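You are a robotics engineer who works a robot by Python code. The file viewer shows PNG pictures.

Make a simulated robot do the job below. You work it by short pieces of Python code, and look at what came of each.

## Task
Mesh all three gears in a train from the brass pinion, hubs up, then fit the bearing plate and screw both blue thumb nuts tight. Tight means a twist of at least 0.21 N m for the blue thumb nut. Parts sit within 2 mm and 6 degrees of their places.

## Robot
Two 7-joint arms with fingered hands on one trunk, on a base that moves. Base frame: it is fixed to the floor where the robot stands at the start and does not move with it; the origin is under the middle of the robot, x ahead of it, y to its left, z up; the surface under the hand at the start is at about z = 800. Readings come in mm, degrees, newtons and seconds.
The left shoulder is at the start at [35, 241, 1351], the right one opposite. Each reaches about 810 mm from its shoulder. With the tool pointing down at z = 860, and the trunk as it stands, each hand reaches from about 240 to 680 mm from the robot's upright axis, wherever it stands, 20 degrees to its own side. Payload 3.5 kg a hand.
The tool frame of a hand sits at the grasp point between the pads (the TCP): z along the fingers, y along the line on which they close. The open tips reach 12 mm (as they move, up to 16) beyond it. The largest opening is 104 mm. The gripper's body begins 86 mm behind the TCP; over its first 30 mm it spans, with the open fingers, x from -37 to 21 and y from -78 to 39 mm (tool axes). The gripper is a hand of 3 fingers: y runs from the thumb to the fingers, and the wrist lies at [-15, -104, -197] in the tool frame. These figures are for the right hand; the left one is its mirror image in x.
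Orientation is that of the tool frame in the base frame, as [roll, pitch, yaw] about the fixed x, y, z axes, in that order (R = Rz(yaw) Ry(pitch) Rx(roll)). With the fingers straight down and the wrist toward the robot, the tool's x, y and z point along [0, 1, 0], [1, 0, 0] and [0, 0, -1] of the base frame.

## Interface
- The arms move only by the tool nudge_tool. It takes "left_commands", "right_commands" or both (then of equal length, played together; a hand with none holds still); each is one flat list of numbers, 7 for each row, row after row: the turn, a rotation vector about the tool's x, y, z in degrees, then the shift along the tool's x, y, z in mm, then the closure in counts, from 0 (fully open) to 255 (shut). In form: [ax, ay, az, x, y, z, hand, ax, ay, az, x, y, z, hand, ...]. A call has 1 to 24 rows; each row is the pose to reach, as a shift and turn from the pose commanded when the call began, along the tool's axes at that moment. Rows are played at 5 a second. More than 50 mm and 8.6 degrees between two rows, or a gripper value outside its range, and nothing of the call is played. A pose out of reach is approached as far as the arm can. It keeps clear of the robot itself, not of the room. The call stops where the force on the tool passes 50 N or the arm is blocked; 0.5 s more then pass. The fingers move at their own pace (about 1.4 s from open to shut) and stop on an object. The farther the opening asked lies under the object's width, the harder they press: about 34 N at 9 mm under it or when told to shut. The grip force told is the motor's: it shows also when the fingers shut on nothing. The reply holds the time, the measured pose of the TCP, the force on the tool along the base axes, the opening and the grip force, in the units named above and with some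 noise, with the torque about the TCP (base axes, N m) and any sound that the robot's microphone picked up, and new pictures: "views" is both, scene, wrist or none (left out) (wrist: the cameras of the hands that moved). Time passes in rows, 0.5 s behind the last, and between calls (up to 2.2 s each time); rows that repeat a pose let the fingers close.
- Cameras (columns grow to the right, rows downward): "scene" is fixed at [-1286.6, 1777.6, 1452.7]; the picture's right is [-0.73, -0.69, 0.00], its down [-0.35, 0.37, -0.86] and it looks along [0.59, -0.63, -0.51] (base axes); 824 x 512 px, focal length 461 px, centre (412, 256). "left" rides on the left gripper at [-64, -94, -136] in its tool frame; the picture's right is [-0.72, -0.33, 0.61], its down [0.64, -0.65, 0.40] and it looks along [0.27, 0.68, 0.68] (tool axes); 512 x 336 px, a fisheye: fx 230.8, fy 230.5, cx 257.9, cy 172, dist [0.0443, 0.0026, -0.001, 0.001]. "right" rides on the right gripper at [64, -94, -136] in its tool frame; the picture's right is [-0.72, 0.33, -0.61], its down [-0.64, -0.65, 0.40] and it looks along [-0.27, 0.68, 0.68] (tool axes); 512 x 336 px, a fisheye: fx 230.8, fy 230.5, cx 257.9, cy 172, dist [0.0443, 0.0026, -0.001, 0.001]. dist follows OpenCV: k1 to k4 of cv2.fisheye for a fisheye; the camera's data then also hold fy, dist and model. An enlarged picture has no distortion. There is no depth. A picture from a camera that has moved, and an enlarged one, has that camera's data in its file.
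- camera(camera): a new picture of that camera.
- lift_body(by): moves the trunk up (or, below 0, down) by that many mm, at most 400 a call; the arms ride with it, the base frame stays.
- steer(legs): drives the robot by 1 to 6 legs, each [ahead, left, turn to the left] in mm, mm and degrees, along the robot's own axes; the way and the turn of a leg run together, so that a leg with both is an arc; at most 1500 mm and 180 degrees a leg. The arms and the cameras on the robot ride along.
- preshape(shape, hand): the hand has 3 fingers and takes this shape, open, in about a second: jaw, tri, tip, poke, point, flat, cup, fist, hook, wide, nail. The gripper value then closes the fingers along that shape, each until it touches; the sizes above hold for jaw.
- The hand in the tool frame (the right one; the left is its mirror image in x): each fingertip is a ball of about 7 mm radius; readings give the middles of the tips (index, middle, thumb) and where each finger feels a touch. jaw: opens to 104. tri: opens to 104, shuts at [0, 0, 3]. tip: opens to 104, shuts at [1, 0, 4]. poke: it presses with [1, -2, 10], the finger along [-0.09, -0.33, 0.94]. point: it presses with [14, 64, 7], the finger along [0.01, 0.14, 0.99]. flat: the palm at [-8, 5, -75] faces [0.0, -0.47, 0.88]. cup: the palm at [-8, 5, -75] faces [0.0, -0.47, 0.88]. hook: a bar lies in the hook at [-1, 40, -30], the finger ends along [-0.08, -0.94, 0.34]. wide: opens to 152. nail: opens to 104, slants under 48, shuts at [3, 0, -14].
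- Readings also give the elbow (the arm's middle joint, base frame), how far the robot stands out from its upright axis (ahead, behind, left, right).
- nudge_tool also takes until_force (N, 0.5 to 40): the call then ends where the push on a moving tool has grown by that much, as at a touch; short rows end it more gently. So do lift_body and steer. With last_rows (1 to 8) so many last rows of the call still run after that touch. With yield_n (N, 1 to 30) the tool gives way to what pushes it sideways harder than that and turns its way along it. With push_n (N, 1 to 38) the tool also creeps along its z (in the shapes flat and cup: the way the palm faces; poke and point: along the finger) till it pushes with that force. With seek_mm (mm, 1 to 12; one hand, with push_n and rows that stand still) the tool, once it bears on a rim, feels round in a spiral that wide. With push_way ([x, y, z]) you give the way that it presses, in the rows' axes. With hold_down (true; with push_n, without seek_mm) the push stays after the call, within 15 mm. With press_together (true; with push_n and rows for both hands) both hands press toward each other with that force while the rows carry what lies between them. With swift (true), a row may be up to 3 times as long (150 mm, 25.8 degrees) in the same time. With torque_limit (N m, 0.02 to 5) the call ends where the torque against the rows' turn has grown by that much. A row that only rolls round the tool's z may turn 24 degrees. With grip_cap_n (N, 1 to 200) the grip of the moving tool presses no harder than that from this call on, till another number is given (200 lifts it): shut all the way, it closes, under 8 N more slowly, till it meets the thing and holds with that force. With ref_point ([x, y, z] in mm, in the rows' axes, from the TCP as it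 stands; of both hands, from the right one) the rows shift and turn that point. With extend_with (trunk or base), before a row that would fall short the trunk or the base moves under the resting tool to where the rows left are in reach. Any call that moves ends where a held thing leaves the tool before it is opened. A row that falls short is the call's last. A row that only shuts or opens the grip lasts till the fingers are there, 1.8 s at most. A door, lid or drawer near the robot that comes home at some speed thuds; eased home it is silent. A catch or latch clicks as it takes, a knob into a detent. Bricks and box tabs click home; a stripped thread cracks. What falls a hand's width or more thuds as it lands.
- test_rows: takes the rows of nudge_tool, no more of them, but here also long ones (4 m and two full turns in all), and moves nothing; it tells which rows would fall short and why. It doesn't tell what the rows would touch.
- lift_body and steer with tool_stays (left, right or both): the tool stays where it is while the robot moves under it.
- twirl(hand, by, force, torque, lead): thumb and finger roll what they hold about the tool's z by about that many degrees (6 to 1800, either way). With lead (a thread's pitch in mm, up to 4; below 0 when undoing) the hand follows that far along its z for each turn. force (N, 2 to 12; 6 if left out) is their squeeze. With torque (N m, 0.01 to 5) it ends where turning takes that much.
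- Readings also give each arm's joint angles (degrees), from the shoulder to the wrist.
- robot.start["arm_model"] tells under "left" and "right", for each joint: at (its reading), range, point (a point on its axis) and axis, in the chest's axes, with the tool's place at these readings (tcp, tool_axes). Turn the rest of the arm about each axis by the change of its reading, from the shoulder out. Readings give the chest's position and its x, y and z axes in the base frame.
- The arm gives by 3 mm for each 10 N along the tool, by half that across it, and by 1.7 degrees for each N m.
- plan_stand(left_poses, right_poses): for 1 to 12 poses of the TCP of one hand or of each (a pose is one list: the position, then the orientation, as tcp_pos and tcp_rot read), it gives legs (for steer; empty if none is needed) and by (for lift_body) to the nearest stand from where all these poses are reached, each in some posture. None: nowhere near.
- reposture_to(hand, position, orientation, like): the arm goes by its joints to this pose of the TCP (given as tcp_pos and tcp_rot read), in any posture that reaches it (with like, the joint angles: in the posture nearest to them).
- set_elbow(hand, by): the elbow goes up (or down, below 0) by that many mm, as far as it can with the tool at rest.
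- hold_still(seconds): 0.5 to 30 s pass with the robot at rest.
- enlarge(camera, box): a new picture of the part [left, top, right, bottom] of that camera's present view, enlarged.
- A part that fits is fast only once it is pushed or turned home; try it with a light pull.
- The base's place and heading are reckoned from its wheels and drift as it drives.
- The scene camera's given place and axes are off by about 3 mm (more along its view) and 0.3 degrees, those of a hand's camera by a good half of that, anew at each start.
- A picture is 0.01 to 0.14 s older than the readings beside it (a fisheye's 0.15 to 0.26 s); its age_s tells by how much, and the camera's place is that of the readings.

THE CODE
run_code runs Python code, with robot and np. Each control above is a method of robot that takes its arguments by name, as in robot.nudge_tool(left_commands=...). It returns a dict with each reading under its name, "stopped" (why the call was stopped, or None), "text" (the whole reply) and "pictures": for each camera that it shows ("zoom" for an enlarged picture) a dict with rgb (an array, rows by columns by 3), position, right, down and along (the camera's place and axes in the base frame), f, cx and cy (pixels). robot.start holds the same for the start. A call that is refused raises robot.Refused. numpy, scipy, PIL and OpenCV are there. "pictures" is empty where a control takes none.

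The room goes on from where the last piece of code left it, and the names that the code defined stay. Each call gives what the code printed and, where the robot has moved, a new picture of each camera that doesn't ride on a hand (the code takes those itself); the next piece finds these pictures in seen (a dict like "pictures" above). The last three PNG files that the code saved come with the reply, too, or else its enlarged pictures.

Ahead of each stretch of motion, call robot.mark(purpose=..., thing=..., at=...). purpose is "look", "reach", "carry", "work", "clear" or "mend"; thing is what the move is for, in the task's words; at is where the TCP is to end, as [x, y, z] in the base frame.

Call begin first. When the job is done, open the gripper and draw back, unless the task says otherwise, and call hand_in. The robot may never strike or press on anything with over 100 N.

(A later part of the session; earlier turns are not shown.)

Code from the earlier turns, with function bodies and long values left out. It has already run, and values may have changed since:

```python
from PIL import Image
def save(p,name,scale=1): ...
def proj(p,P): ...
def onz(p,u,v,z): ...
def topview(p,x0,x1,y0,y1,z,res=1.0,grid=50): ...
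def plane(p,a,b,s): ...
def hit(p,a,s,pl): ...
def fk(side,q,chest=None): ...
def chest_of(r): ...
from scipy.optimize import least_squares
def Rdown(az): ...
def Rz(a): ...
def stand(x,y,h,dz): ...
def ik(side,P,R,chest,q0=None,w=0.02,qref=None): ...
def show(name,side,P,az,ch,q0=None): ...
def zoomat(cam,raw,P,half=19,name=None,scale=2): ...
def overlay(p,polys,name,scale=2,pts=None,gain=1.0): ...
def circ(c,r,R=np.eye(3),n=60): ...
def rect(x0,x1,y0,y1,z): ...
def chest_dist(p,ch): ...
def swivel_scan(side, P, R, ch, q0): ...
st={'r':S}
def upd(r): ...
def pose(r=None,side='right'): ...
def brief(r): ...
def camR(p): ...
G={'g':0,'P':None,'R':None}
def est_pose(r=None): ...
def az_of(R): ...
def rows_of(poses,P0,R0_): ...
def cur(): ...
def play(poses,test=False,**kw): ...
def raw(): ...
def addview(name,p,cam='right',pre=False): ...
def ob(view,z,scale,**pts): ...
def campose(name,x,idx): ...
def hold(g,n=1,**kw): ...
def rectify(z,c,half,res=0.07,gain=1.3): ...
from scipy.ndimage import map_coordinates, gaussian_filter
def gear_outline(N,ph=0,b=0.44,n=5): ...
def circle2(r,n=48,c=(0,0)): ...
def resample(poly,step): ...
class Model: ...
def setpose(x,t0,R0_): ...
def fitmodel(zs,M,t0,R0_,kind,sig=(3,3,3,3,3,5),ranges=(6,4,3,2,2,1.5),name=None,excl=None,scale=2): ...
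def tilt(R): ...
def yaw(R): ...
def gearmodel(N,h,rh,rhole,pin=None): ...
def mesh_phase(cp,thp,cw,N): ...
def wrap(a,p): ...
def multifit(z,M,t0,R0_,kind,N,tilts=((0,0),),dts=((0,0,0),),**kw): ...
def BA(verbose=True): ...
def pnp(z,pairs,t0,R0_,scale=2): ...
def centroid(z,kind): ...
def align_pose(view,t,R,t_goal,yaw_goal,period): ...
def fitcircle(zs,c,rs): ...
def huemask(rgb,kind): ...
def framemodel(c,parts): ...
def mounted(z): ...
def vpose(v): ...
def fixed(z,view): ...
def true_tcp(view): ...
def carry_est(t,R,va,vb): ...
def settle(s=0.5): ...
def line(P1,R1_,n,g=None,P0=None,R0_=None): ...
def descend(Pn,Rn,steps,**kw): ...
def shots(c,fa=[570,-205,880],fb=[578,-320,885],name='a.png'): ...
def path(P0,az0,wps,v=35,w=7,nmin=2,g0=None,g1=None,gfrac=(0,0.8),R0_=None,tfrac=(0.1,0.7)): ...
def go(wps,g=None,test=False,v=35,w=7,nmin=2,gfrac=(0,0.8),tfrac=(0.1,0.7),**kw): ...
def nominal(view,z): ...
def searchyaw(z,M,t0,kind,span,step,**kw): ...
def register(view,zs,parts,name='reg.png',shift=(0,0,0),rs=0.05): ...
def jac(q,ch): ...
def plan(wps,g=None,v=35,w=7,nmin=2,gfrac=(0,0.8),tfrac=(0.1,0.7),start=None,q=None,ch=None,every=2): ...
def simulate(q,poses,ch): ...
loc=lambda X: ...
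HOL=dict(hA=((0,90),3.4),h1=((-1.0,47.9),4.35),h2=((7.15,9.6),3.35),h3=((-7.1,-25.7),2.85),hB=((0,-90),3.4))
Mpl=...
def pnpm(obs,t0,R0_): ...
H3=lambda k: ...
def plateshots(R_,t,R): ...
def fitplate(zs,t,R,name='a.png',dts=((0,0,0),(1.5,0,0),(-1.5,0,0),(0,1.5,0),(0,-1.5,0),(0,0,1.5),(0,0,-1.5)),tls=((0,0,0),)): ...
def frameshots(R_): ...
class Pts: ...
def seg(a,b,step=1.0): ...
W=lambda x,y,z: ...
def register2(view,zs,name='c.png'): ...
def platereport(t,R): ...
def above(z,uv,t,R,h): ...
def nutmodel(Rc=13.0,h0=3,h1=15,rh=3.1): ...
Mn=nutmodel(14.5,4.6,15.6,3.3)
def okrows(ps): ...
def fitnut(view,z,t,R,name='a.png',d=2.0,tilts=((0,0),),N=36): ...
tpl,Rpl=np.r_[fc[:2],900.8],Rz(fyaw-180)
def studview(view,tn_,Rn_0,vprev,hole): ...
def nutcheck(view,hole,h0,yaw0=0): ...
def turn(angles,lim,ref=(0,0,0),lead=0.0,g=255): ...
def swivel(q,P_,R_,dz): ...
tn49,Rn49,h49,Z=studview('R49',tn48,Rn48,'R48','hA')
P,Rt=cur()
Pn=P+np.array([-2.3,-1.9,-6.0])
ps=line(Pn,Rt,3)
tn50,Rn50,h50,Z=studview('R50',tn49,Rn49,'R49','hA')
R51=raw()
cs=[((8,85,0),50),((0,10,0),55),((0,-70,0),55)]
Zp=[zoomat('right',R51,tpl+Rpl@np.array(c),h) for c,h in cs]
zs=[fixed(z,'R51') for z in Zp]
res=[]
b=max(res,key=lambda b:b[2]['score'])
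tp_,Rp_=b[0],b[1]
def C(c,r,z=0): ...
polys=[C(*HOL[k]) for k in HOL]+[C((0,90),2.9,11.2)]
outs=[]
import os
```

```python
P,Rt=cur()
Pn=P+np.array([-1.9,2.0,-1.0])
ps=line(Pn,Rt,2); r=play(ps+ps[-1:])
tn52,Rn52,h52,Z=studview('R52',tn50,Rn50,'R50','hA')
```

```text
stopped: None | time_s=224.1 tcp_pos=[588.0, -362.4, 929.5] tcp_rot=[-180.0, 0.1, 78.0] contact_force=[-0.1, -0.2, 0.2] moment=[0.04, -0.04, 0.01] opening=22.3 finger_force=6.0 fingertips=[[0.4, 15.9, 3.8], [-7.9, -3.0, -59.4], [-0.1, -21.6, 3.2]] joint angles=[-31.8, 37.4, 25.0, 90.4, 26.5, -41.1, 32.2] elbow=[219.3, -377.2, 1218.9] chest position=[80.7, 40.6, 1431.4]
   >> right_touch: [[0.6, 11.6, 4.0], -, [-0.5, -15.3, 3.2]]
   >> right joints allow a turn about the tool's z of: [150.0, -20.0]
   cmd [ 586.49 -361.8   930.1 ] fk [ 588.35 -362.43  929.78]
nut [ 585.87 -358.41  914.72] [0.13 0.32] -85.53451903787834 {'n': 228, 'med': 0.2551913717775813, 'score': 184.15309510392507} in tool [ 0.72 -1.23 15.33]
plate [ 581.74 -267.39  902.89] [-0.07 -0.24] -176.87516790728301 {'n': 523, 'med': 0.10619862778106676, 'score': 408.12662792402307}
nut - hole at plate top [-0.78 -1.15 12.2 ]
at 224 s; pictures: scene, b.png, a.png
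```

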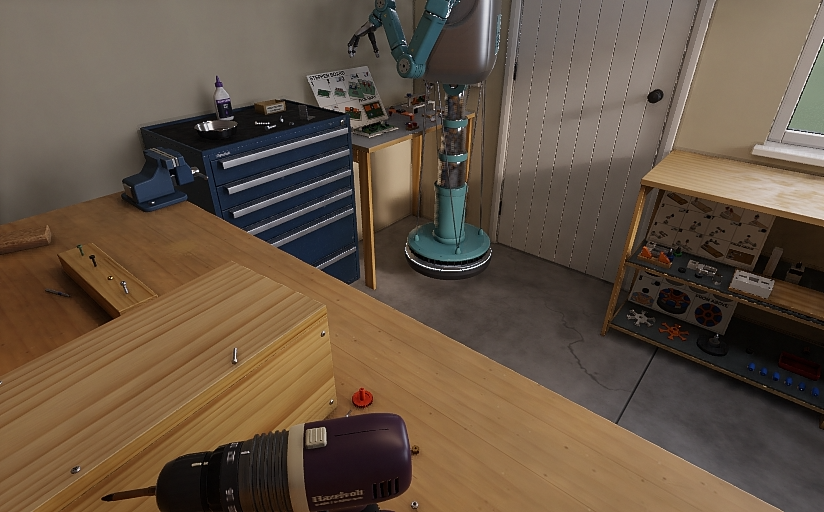

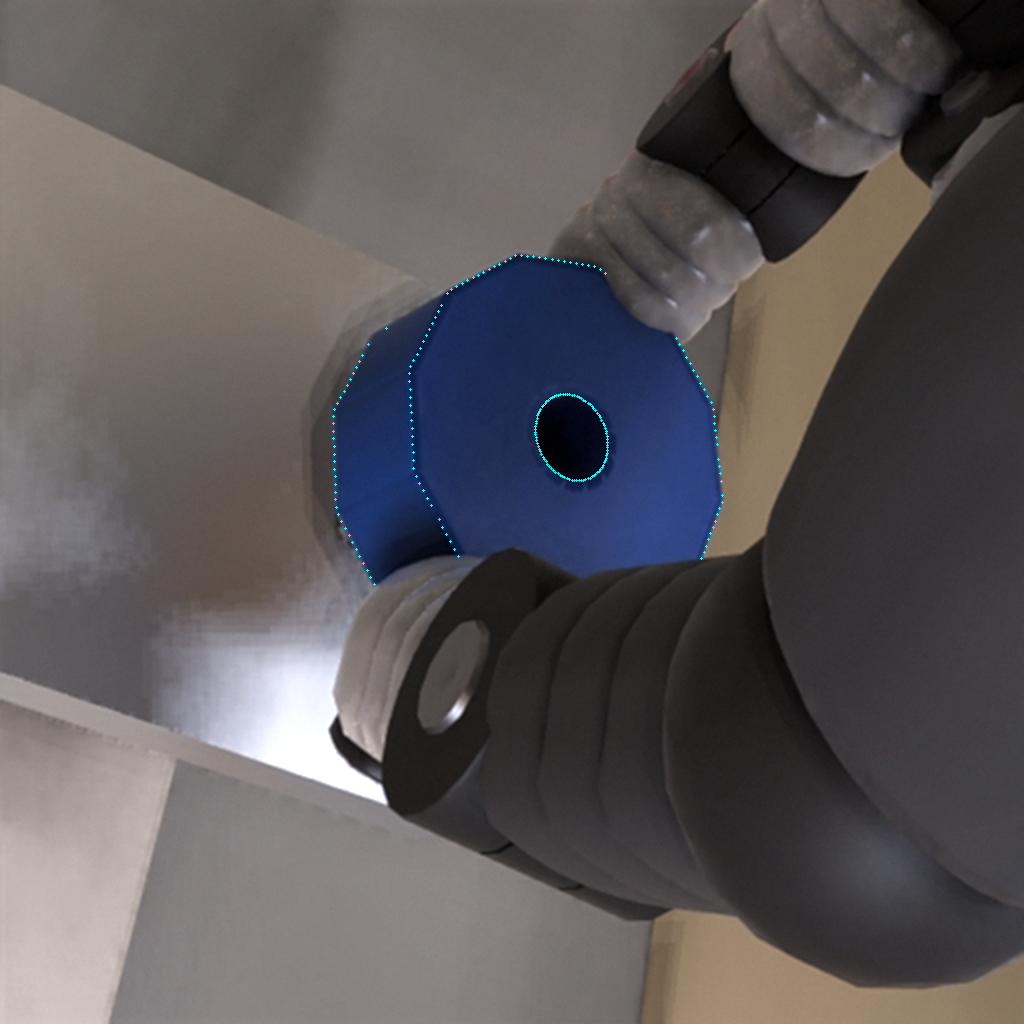

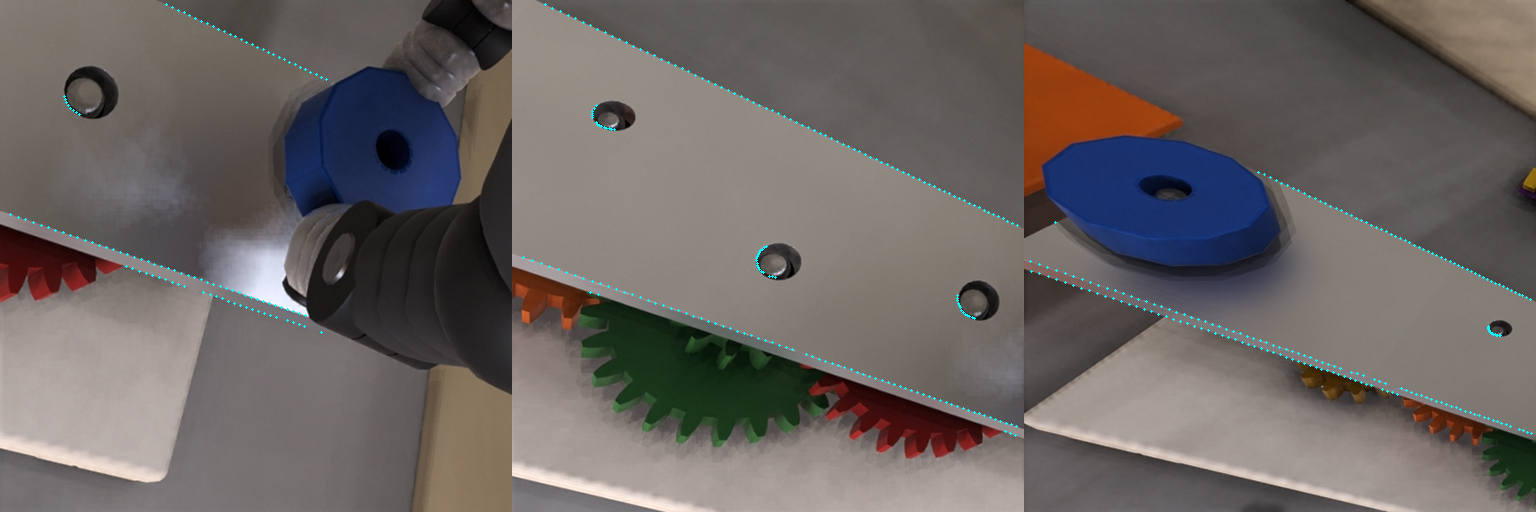

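```python
R53=raw(); nominal('R53',R53)
def rim(z,t,R,c,r,n=48,rg=1.0):
    im=gaussian_filter(np.sqrt(z['rgb'].astype(float).mean(2)+10),0.7)
    out=[]
    for a in np.linspace(0,2*np.pi,n,endpoint=False):
        ss=np.arange(r-rg,r+rg+.3,0.02); Pp=t+np.stack([c[0]+ss*np.cos(a),c[1]+ss*np.sin(a),0*ss],1)@R.T
        uv=proj(z,Pp); pr=map_coordinates(im,[uv[:,1],uv[:,0]],order=3,prefilter=False)
        ref=pr[-10:].mean(); dev=np.abs(pr-ref); th=max(0.25,0)
        k=np.where(dev>th)[0]
        if len(k)==0 or k[-1]>len(ss)-14: continue
        j0=k[-1]; g=np.abs(np.gradient(pr)); lo=max(j0-14,0); j=lo+g[lo:j0+4].argmax(); out.append(uv[j])
    return np.array(out)
def edgepts(z,t,R):
    im=gaussian_filter(np.sqrt(z['rgb'].astype(float)+10),(0.7,0.7,0)); vis=Mpl.visible(R.T@(np.array(z['position'])-t)); Pm=Mpl.P[vis]; Tn=Mpl.T[vis]
    return Pm
print(np.unique(np.round(Mpl.P[:,2],2)),Mpl.P.min(0),Mpl.P.max(0))
Zq=[zoomat('right',R53,tpl+Rpl@np.array(c),h) for c,h in cs]; zq=[fixed(z,'R53') for z in Zq]
bq=max([fitmodel(zq,Mpl,tpl+np.array(d),Rpl,'frame',ranges=(10,7,5,3,2,1.5),sig=(5,5,5,1,1,1)) for d in [(0,0,0),(2,0,0),(2,2,2),(1,1,1),(2,2,0),(3,0,2)]],key=lambda b:b[2]['score']); print(bq[0],tilt(bq[1]),bq[2])
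ims=[]
for zz,(t,R) in ((zs,(tp_,Rp_)),(zq,bq[:2])):
    for k,zi in (('h1',0),('h2',1),('h3',1),('h1',1)):
        z=zz[zi]; c,r=HOL[k]; uv=rim(z,t,R,c,r+0.2)
        W_=np.array([hit(z,u,t,R[:,2]) if False else onz(z,u,(t+R@[*c,0])[2]) for u in uv]); L=(W_-t)@R
        s=least_squares(lambda x:np.hypot(L[:,0]-x[0],L[:,1]-x[1])-x[2],[*c,r],loss='soft_l1',f_scale=0.05)
        print(k,zi,len(uv),np.round(s.x-[*c,0],2),np.round(np.median(np.abs(s.fun)),3))
```

```text
[-6.  0.] [ -22. -104.   -6.] [ 22. 104.   0.]
[ 581.75 -267.42  902.89] [-0.07 -0.25] {'n': 517, 'med': 0.028226132606021304, 'score': 405.34760866619376}
Traceback (most recent call last):
  File "code100", line 23, in <module>
    W_=np.array([hit(z,u,t,R[:,2]) if False else onz(z,u,(t+R@[*c,0])[2]) for u in uv]); L=(W_-t)@R
                                                 ~~~^^^^^^^^^^^^^^^^^^^^^
TypeError: onz() missing 1 required positional argument: 'z'
at 224 s; pictures: 370_zoom.png, 371_zoom.png, 372_zoom.png
```

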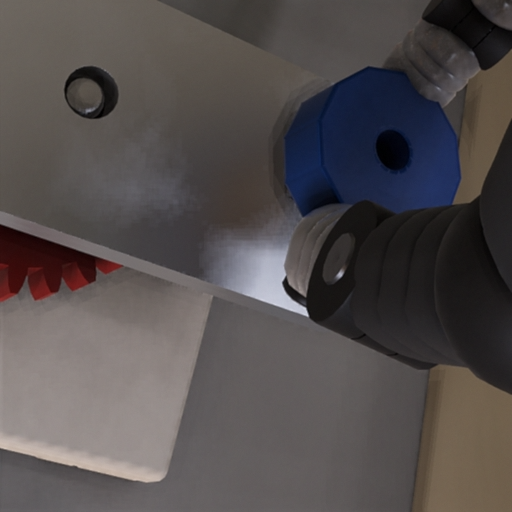

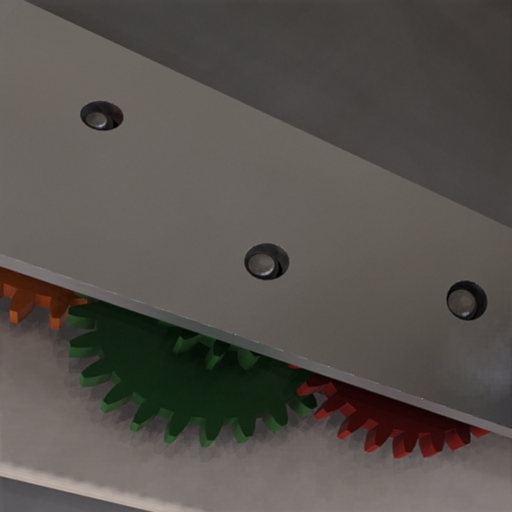

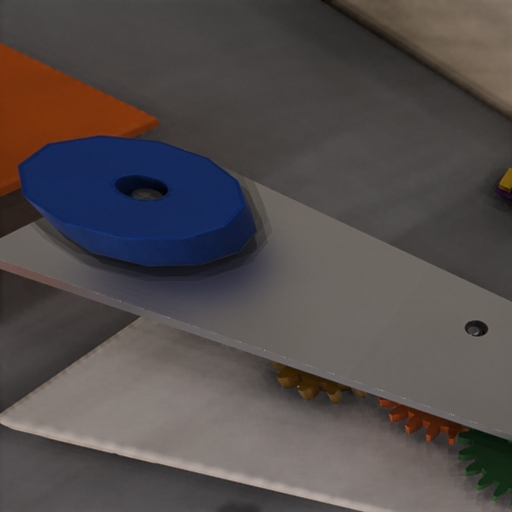

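```python
def onplane(z,uv,t,R):
    o=np.array(z['position']); d=np.array(z['along'])+np.outer((uv[:,0]-z['cx'])/z['f'],z['right'])+np.outer((uv[:,1]-z['cy'])/z['f'],z['down'])
    s=((t-o)@R[:,2])/(d@R[:,2]); return (o+d*s[:,None]-t)@R
for zz,(t,R) in ((zs,(tp_,Rp_)),(zq,bq[:2])):
    for k,zi in (('h1',0),('h2',1),('h3',1),('h1',1)):
        z=zz[zi]; c,r=HOL[k]; uv=rim(z,t,R,c,r+0.2); L=onplane(z,uv,t,R)
        s=least_squares(lambda x:np.hypot(L[:,0]-x[0],L[:,1]-x[1])-x[2],[*c,r],loss='soft_l1',f_scale=0.05)
        print(k,zi,len(uv),np.round(s.x-[*c,0],2),np.round(np.median(np.abs(s.fun)),3))
    print()
print(tp_+Rp_@[0,90,0],bq[0]+bq[1]@[0,90,0],vpose('R51')[0],vpose('R53')[0],vpose('R50')[0],vpose('R52')[0])
```

```text
h1 0 48 [0.04 0.28 4.51] 0.017
h2 1 48 [0.04 0.37 3.71] 0.015
h3 1 48 [-0.03  0.26  3.03] 0.013
h1 1 48 [0.03 0.29 4.54] 0.021

h1 0 48 [0.02 0.35 4.51] 0.016
h2 1 48 [0.04 0.37 3.71] 0.017
h3 1 48 [-0.03  0.2   3.03] 0.017
h1 1 48 [0.01 0.38 4.54] 0.019

[ 585.72 -359.66  900.95] [ 586.66 -357.29  902.5 ] [ 511.08 -282.49 1065.45] [ 509.78 -279.79 1065.45] [ 511.08 -282.49 1065.45] [ 509.78 -279.79 1065.45]
at 224 s; pictures: none, as the robot has not moved
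```

```python
P,Rt=cur()
Pn=P+np.array([0.15,1.35,0])
ps=[(Pn,Rt,255),(Pn,Rt,255)]+[(Pn-[0,0,z],Rt,255) for z in np.cumsum([1,1,1.2,1.5,1.5,1.5,1.5,1,1,1,1])]
r=play(ps,until_force=2.5)
nutcheck('R54','hA',(2,6,10))
```

```text
stopped: stopped in row 7 (right hand): the force on the tool changed by as much as was asked; the commanded pose now lies on the row's line, as far along as the tool got | time_s=225.9 tcp_pos=[586.7, -359.8, 927.8] tcp_rot=[-180.0, 0.1, 78.0] contact_force=[-0.9, 0.2, 0.3] moment=[0.0, 0.05, 0.03] opening=22.6 finger_force=6.2 fingertips=[[0.4, 15.9, 3.8], [-7.9, -3.0, -59.4], [-0.1, -21.6, 3.2]] joint angles=[-31.4, 37.1, 24.7, 90.1, 26.1, -41.0, 32.2] elbow=[219.0, -374.6, 1219.6] chest position=[80.5, 40.7, 1431.4]
   >> right_touch: [[-0.8, 11.4, 3.9], -, [-1.3, -16.6, 3.2]]
   >> right joints allow a turn about the tool's z of: [150.0, -20.0]
   >> stopped in row 7 (right hand): the force on the tool changed by as much as was asked; the commanded pose now lies on the row's line, as far along as the tool got
   cmd None fk [ 587.96 -360.98  927.33]
plate [ 584.45 -268.13  895.7 ] [-16.92  -1.21] -176.78115408527506 {'n': 360, 'med': 0.006324273381320439, 'score': 311.0798994807998}
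nut - hole [-0.62  0.63 14.88] tilt [-7.34  7.59] yaw 20.16507826746094 {'n': 45, 'med': 0.30092531523003413, 'score': 20.218878018412088} height on axis 9.87 in tool [ 1.88  1.25 17.8 ]
at 226 s; pictures: scene, a.png
```

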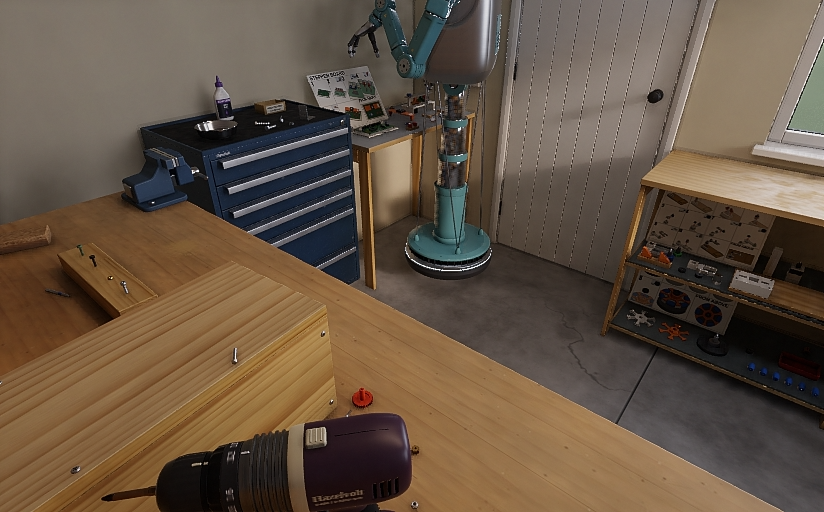

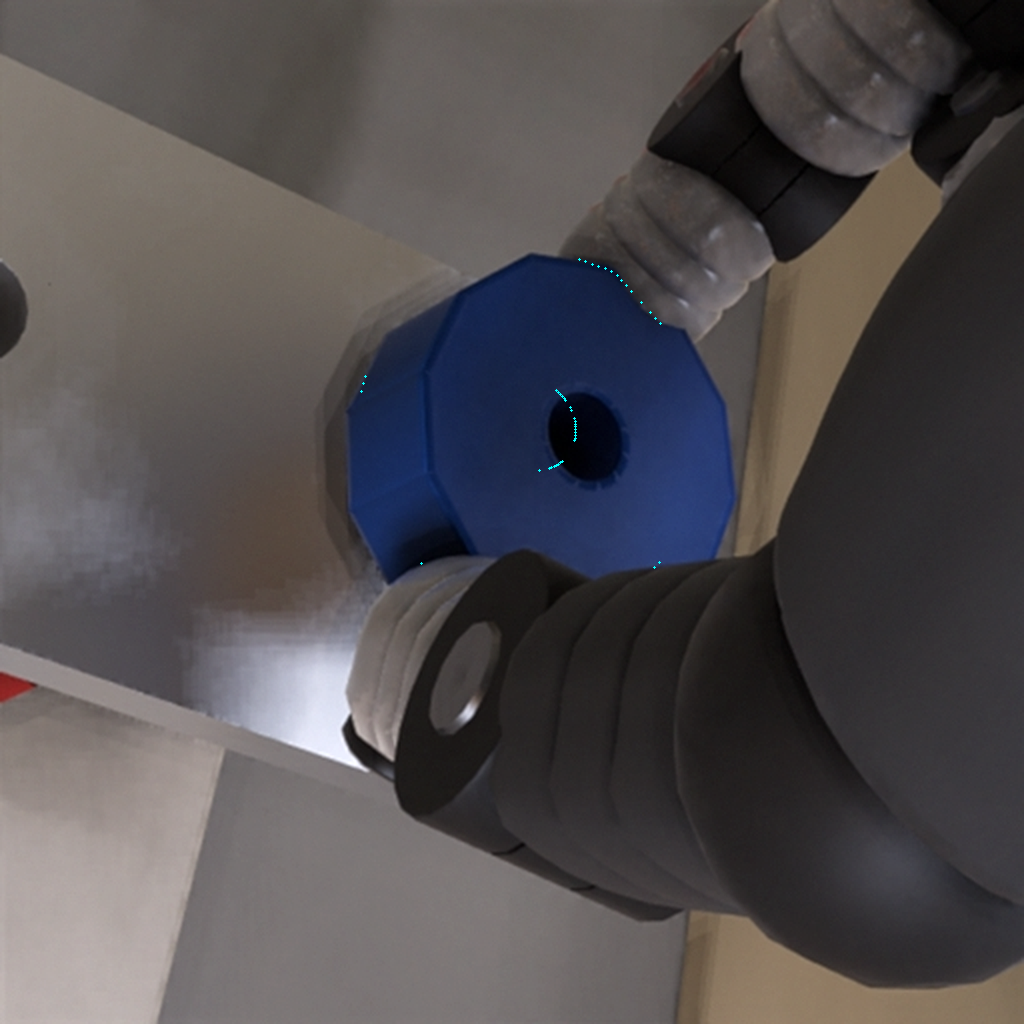

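```python
import itertools
PL={'t':bq[0].copy(),'R':Rpl.copy()}
def plate2(view,R_):
    cs=[((8,85,0),50),((0,10,0),55),((0,-70,0),55)]
    zz=[fixed(zoomat('right',R_,tpl+Rpl@np.array(c),h),view) for c,h in cs]
    t0=tpl+[1.5,1.5,1]
    c=[fitmodel(zz,Mpl,t0+np.array(d),Rpl,'frame',ranges=(10,7,5,3,2),sig=(5,5,5,.15,.15,.15)) for d in itertools.product((-2,0,2),(-2,0,2),(-1.5,1.5))]
    c=[b for b in c if np.abs(tilt(b[1])).max()<1.2]
    b=max(c,key=lambda b:b[2]['score']); t,R,i=fitmodel(zz,Mpl,b[0],b[1],'frame',ranges=(3,2,1.5,1.5),sig=(8,8,8,1,1,1),name='b.png',scale=1)
    print('plate',t,tilt(R),round(yaw(R),2),i); return t,R
def nut2(view,hs,use_tool=None):
    R_=raw(); nominal(view,R_); Z=zoomat('right',R_,cur()[0]-[0,0,12],48); zf=fixed(Z,view)
    t_,R2=plate2(view,R_); h=t_+R2@np.array([0,90,0])
    c=[fitmodel(zf,Mn,h+[dx,dy,hh],Rz(a),'blue',sig=(1,1,3,1,1,5),ranges=(8,6,4,3,2)) for hh in hs for a in range(0,30,6) for dx,dy in ((-.6,.45),)]
    if use_tool is not None: c+=[fitmodel(zf,Mn,*use_tool(view),'blue',sig=(3,3,3,3,3,5),ranges=(10,8,6,4,3,2))]
    b=max(c,key=lambda b:b[2]['score']); t,R,i=fitmodel(zf,Mn,b[0],b[1],'blue',sig=(3,3,3,5,5,5),ranges=(3,2,2,1.5),name='a.png')
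    o=np.array(zf['position']); top=t+R@[0,0,15.6]; d=top-o; s=((h-o)[:2]@d[:2])/(d[:2]@d[:2])
    print('nut - hole',t-h,'tilt',tilt(R),'yaw',round(yaw(R)%30,1),i,'height on axis',round((o+d*s)[2]-15.6-h[2],2),'in tool',cur()[1].T@(t-true_tcp(view))); return t,R,h
tn55,Rn55,h55=nut2('R55',(6,8,10,12),lambda v:carry_est(tn52,Rn52,'R52',v))
```

```text
plate [ 583.28 -269.71  902.57] [ 0.01 -0.05] -176.78 {'n': 517, 'med': 0.20280183468442853, 'score': 406.9078029593695}
nut - hole [-2.28  1.83 11.04] tilt [0.39 0.39] yaw 5.2 {'n': 223, 'med': 0.24793849901566253, 'score': 186.80931309218036} height on axis 7.47 in tool [ 0.89 -1.54 14.54]
at 226 s; pictures: b.png, a.png
```

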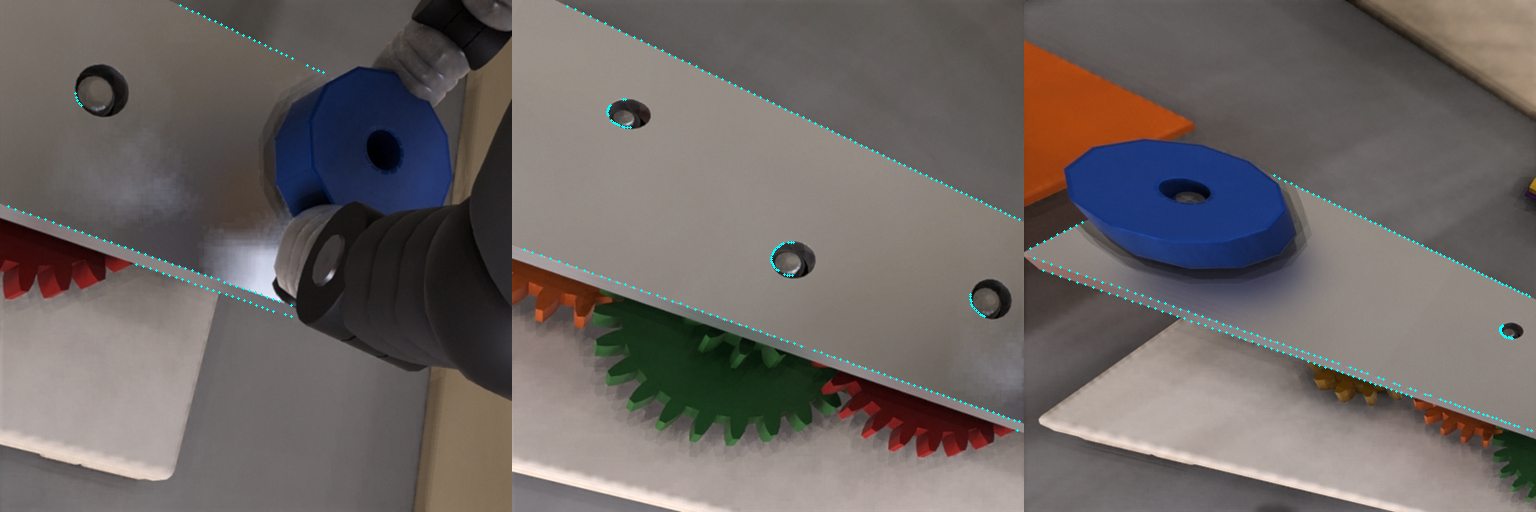

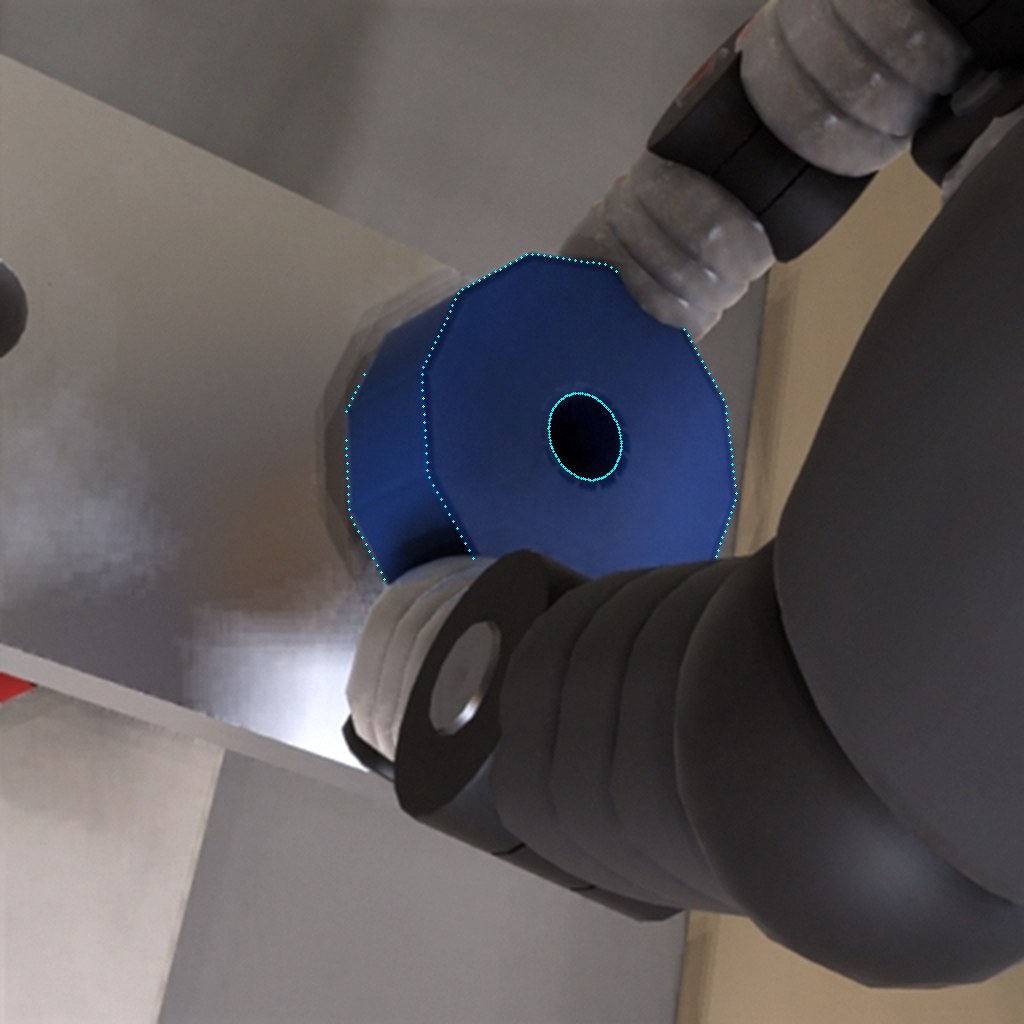

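```python
P,Rt=cur()
d=np.array([1.4,-1.15,0])
ps=[(P+d*s,Rt,255) for s in (0.4,0.8,1,1,1,1,1,1,1,1)]
r=play(ps,push_n=3)
tn56,Rn56,h56=nut2('R56',(2,4,6,8,10),lambda v:carry_est(tn55,Rn55,'R55',v))
```

```text
stopped: None | time_s=228.2 tcp_pos=[588.8, -361.1, 919.0] tcp_rot=[179.9, 0.0, 78.1] contact_force=[-1.5, 0.0, 2.4] moment=[-0.02, 0.01, -0.03] opening=22.6 finger_force=6.2 fingertips=[[0.4, 15.9, 3.8], [-7.9, -3.0, -59.4], [-0.1, -21.6, 3.2]] joint angles=[-30.0, 37.0, 23.6, 87.6, 26.1, -39.4, 31.6] elbow=[222.0, -372.8, 1217.6] chest position=[80.3, 40.7, 1431.5]
   >> left_mean force: [0.03, -0.17, 0.07]
   >> right_mean force: [-0.02, -0.32, 0.27]
   >> right_touch: [[-0.1, 11.3, 3.6], -, [-1.6, -16.2, 3.6]]
   >> right joints allow a turn about the tool's z of: [140.0, -20.0]
   cmd None fk [ 590.33 -362.04  918.78]
plate [ 581.61 -269.04  902.14] [ 0.06 -0.12] -176.83 {'n': 624, 'med': 0.20543574257770428, 'score': 517.6502248861344}
nut - hole [-0.43  0.54  3.42] tilt [ 0.34 -0.35] yaw 5.7 {'n': 213, 'med': 0.24625226710680628, 'score': 181.13340965661803} height on axis 2.74 in tool [ 0.88 -2.28 14.24]
at 228 s; pictures: scene, b.png, a.png
```

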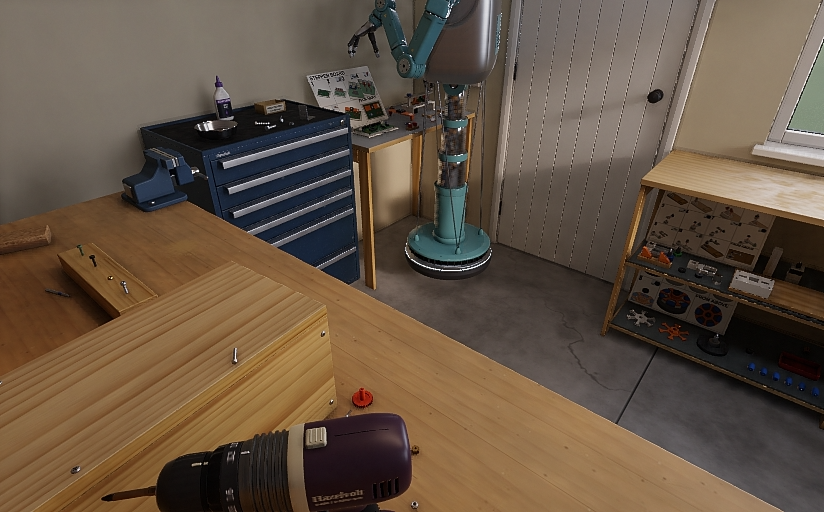

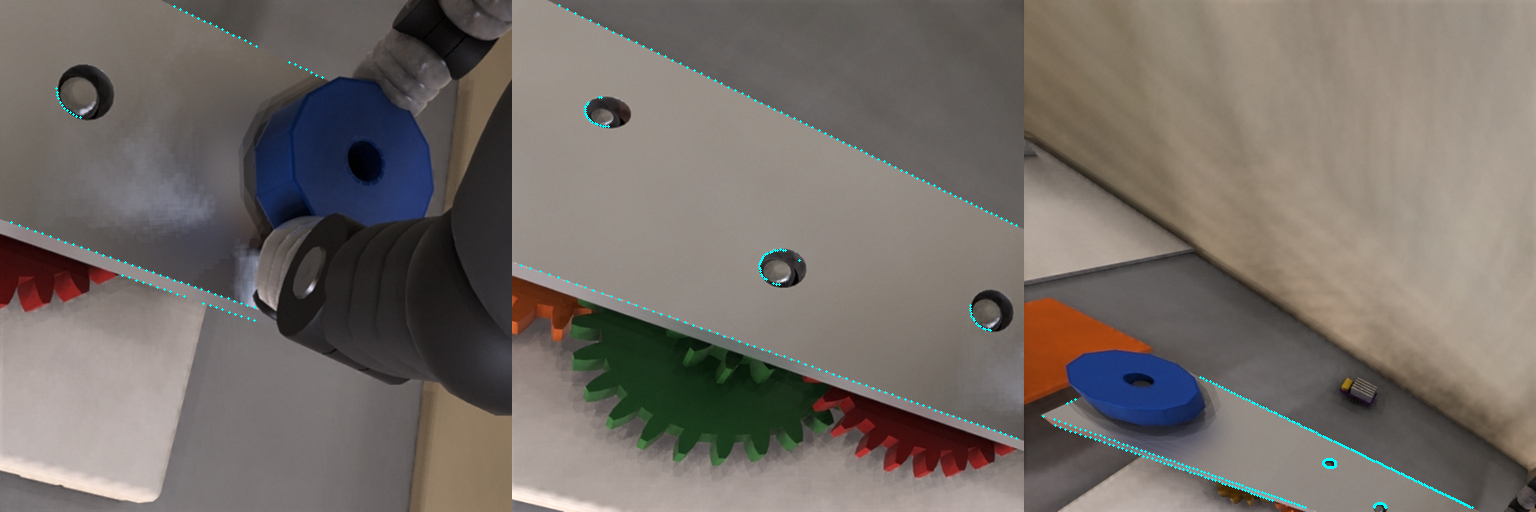

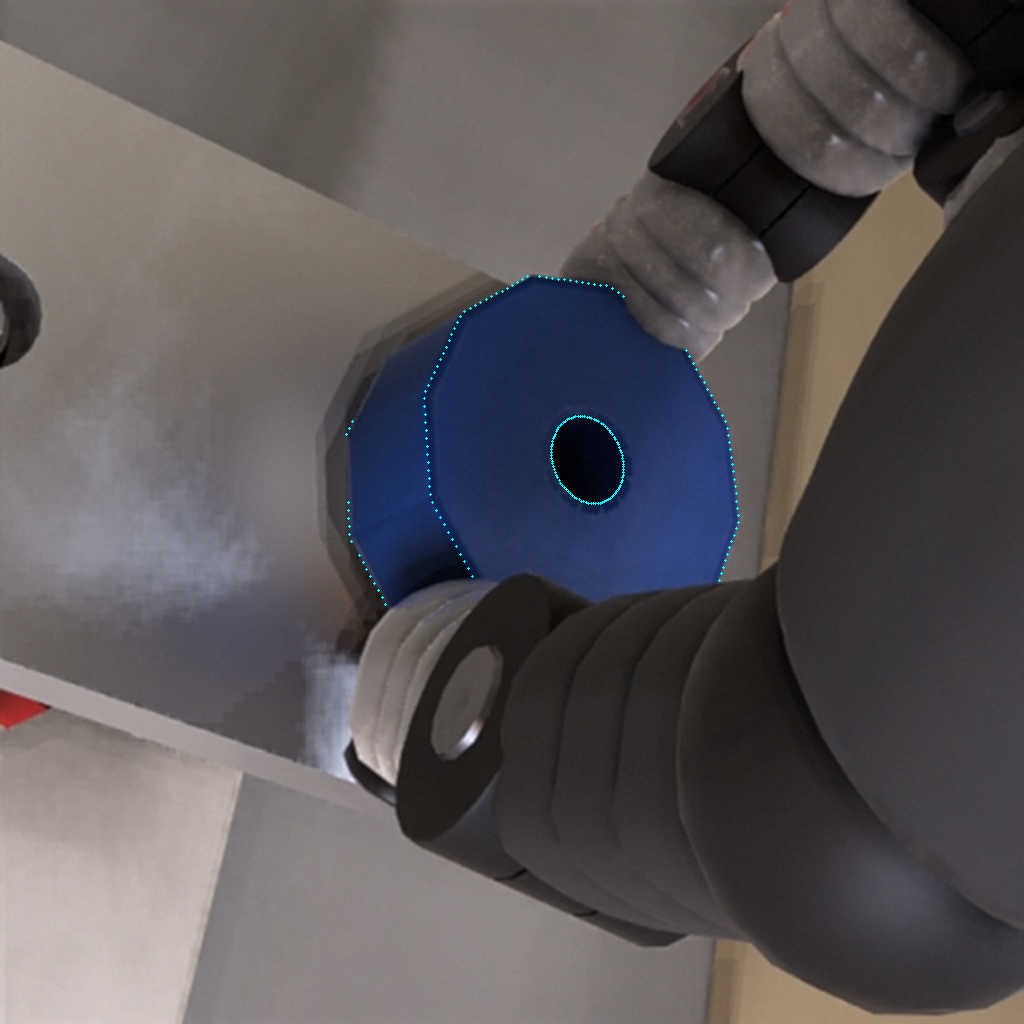

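```python
robot.mark(purpose='work',thing='blue thumb nut',at=[588.5,-361.0,915.5])
r=upd(robot.twirl(hand='right',by=1700,lead=1.0,force=6,torque=0.1)); brief(r); G['P']=None
tn57,Rn57,h57=nut2('R57',(-1,0.5,2,3.5))
```

```text
stopped: the twist at the wrist rose to the torque asked for | time_s=302.6 tcp_pos=[589.1, -360.5, 914.6] tcp_rot=[-179.9, -0.5, 38.4] contact_force=[-0.8, 0.6, 0.1] moment=[0.0, -0.01, 0.0] opening=36.0 finger_force=0.1 fingertips=[[-0.2, 25.3, 4.1], [-9.4, -3.3, -47.1], [-0.5, -25.7, 3.2]] joint angles=[-12.5, 19.3, 31.1, 88.7, -7.5, -65.1, 59.3] elbow=[237.8, -279.2, 1153.2] chest position=[80.7, 40.6, 1431.4]
   >> left_mean force: [-0.16, -0.17, -0.13]
   >> right_mean force: [0.23, -0.01, 0.29]
   >> fingers rolled: 1155.0
   >> strokes: 31
plate [ 582.67 -269.8   901.64] [-0.02  0.03] -176.93 {'n': 321, 'med': 0.013695307875971431, 'score': 281.69028523947077}
nut - hole [-0.59  1.34  0.21] tilt [ 1.58 -1.99] yaw 2.2 {'n': 175, 'med': 0.3280736894481402, 'score': 113.91025209931165} height on axis -0.78 in tool [-1.34 -2.34 12.25]
at 303 s; pictures: scene, b.png, a.png
```

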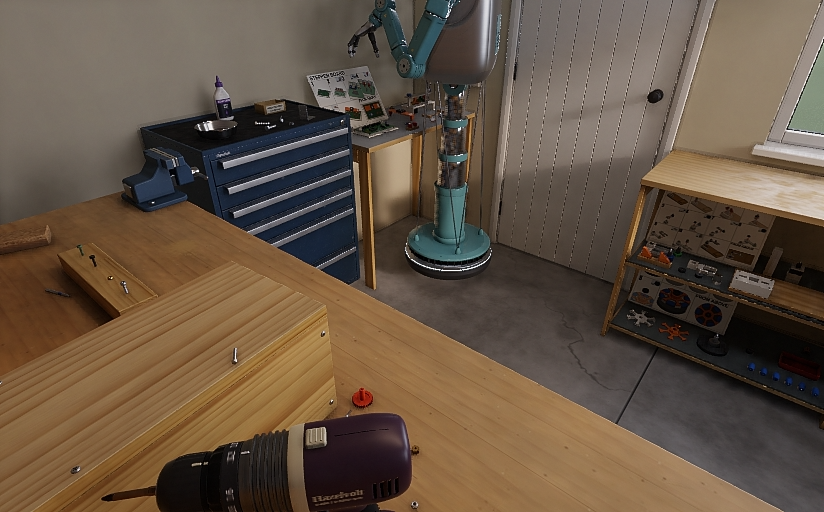

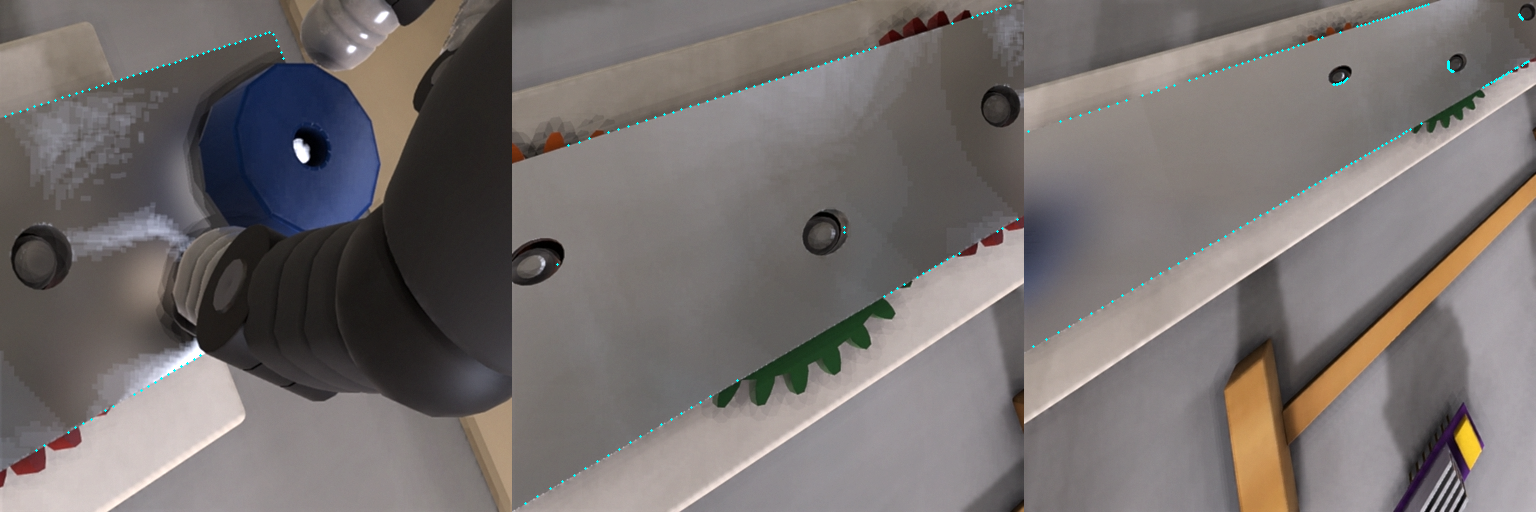

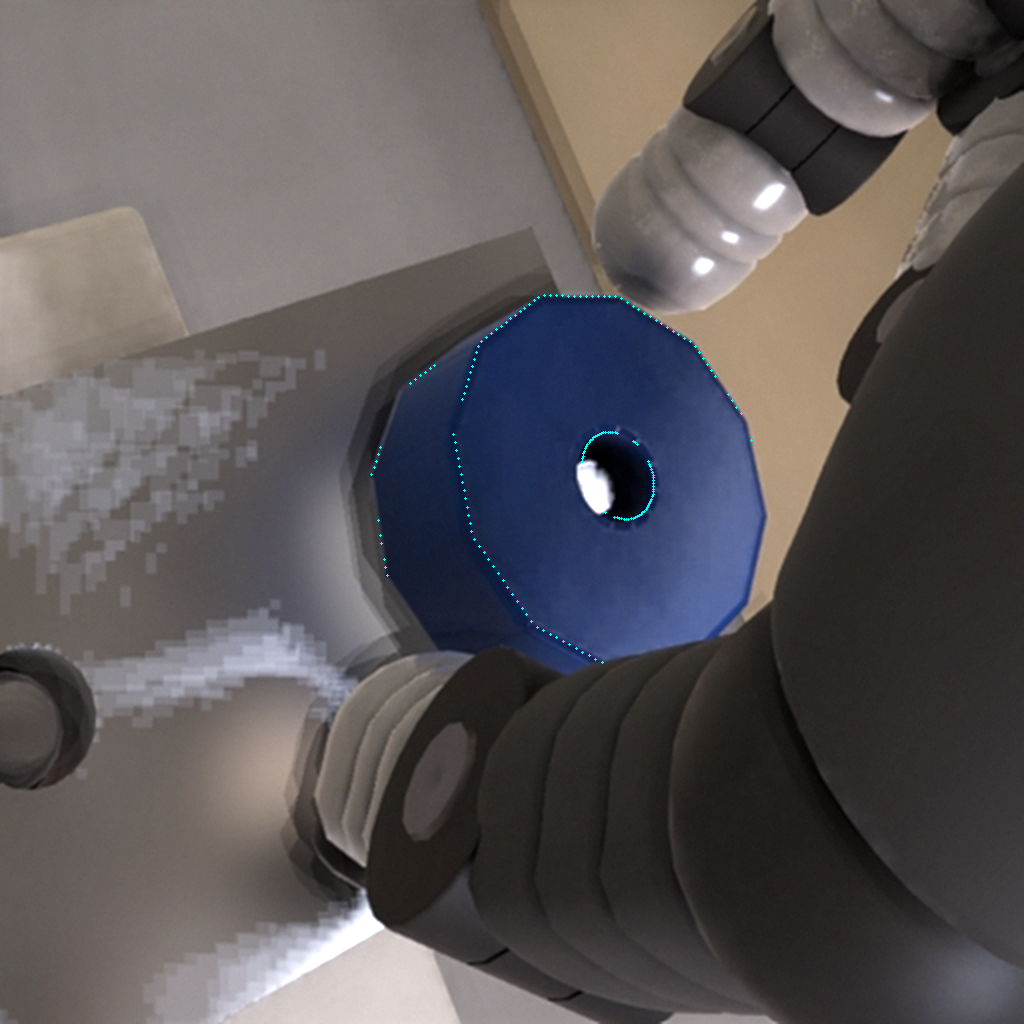

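```python
print([l for l in st['r']['text'].split('\n') if 'allow' in l])
P,Rt=cur(); print(P,az_of(Rt),tilt(Rt) if False else '')
Pn=P+Rt@np.array([-1.3,-1.2,0])+[0,0,0.8]; a0=-43.0
ch=chest_of(st['r'])
ps=[(Pn,Rdown(a),255) for a in np.arange(a0,a0-66,-5)]
for (qq,el),p in zip(simulate(st['r']['right_joint angles'],ps,ch),ps): print(round(az_of(p[1])),np.round(qq),np.round(el),round(chest_dist(el,ch)))
play(ps,test=True)
save(R_['rgb'],'a.png') if False else Image.fromarray(raw()['rgb']).resize((1024,672),Image.LANCZOS).save('a.png')
```

```text
[]
[ 589.82 -361.13  914.51] -51.599127345564156 
-43 [-17.  21.  30.  90.  -2. -61.  54.] [ 226. -295. 1161.] 189
-48 [-14.  20.  31.  90.  -6. -64.  57.] [ 231. -285. 1156.] 182
-53 [-12.  19.  31.  89.  -9. -66.  60.] [ 236. -275. 1152.] 176
-58 [-10.  18.  32.  88. -12. -69.  64.] [ 243. -265. 1149.] 171
-63 [ -8.  17.  32.  87. -15. -72.  67.] [ 250. -256. 1146.] 167
-68 [ -5.  16.  33.  86. -18. -75.  70.] [ 258. -248. 1144.] 163
-73 [ -3.  15.  33.  84. -20. -77.  73.] [ 266. -240. 1143.] 160
-78 [ -1.  15.  34.  83. -22. -80.  77.] [ 275. -232. 1143.] 158
-83 [  1.  15.  34.  81. -25. -82.  80.] [ 284. -226. 1143.] 157
-88 [  4.  14.  35.  79. -27. -84.  83.] [ 294. -219. 1144.] 156
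-93 [  6.  14.  36.  76. -28. -86.  87.] [ 304. -214. 1146.] 156
-98 [  8.  14.  36.  74. -30. -88.  90.] [ 314. -209. 1149.] 157
-103 [ 11.  15.  37.  71. -31. -90.  94.] [ 324. -205. 1152.] 159
-108 [ 13.  15.  38.  68. -33. -92.  97.] [ 335. -202. 1156.] 163
every row is in reach
right fingertips at the last pose, as now bent (base frame): [[580.0, -385.0, 912.0], [581.0, -354.0, 962.0], [596.0, -336.0, 912.0]]
at 303 s; pictures: scene, a.png
```

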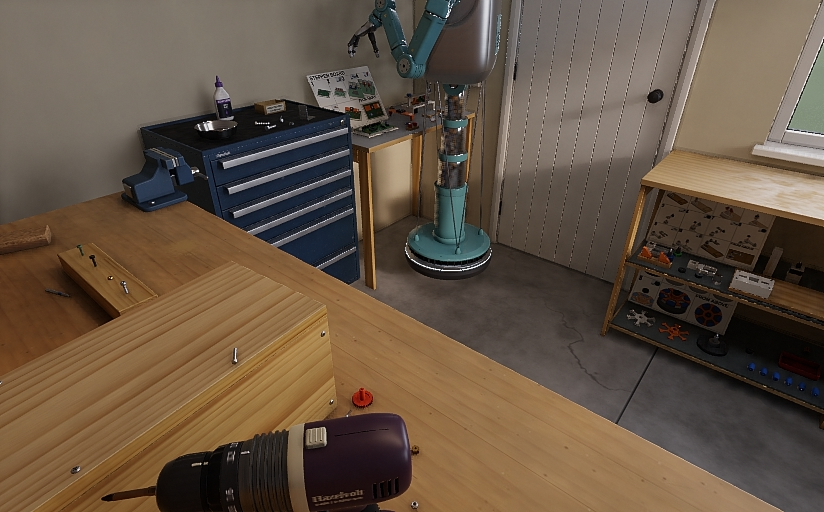

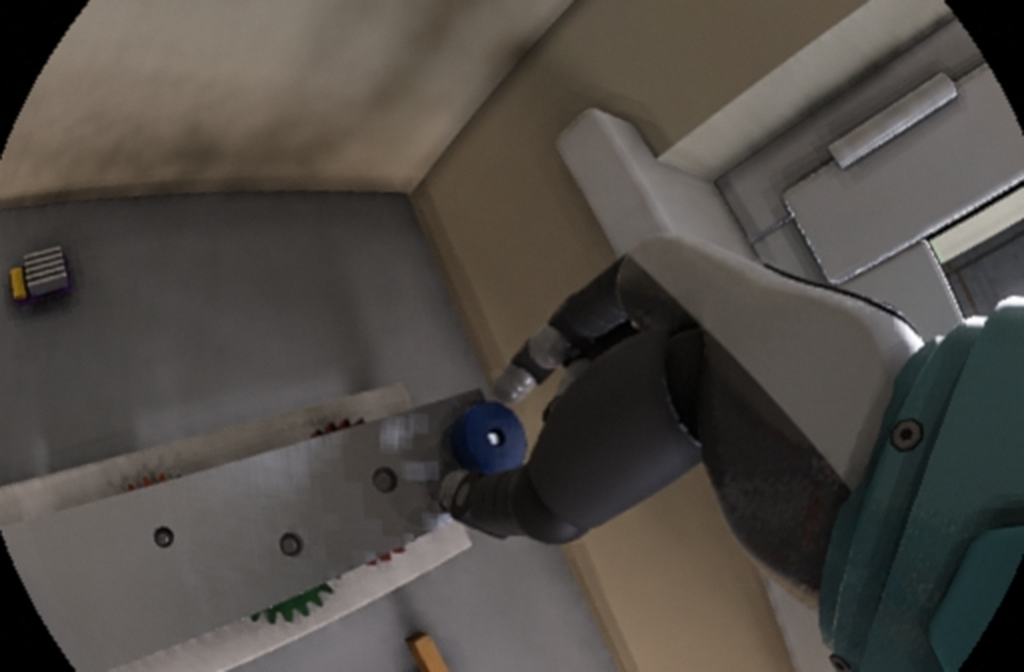

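```python
robot.mark(purpose='work',thing='blue thumb nut',at=[float(v) for v in Pn])
G['g']=172
ps=line(Pn,Rdown(a0),3,g=172)+[(Pn,Rdown(a0),255)]
r=play(ps,grip_cap_n=22)
tn58,Rn58,h58=nut2('R58',(-1,0.5))
```

```text
stopped: None | time_s=304.9 tcp_pos=[589.0, -361.5, 914.4] tcp_rot=[180.0, 0.0, 46.8] contact_force=[2.1, 0.5, 0.6] moment=[-0.02, 0.02, 0.09] opening=20.0 finger_force=22.3 fingertips=[[0.2, 17.3, 3.7], [-8.6, -4.4, -51.9], [-0.9, -19.4, 3.1]] joint angles=[-16.1, 21.3, 30.2, 90.0, -2.3, -60.6, 53.4] elbow=[226.0, -293.0, 1159.8] chest position=[79.9, 41.8, 1429.9]
   >> right_touch: [[-0.6, 13.7, 4.2], -, [-0.1, -13.5, 2.6]]
   >> right joints allow a turn about the tool's z of: [110.0, -50.0]
   cmd [ 588.05 -361.    915.3 ] fk [ 588.83 -359.04  913.7 ]
plate [ 584.08 -268.57  901.7 ] [-0.22  0.06] -176.75 {'n': 312, 'med': 0.041293681158814974, 'score': 252.36145124687133}
nut - hole [-0.98  1.76  0.75] tilt [ 1.63 -1.8 ] yaw 2.9 {'n': 142, 'med': 0.4002007242478578, 'score': 92.85252894116422} height on axis -0.91 in tool [ 1.66 -1.26 11.9 ]
at 305 s; pictures: scene, b.png, a.png
```

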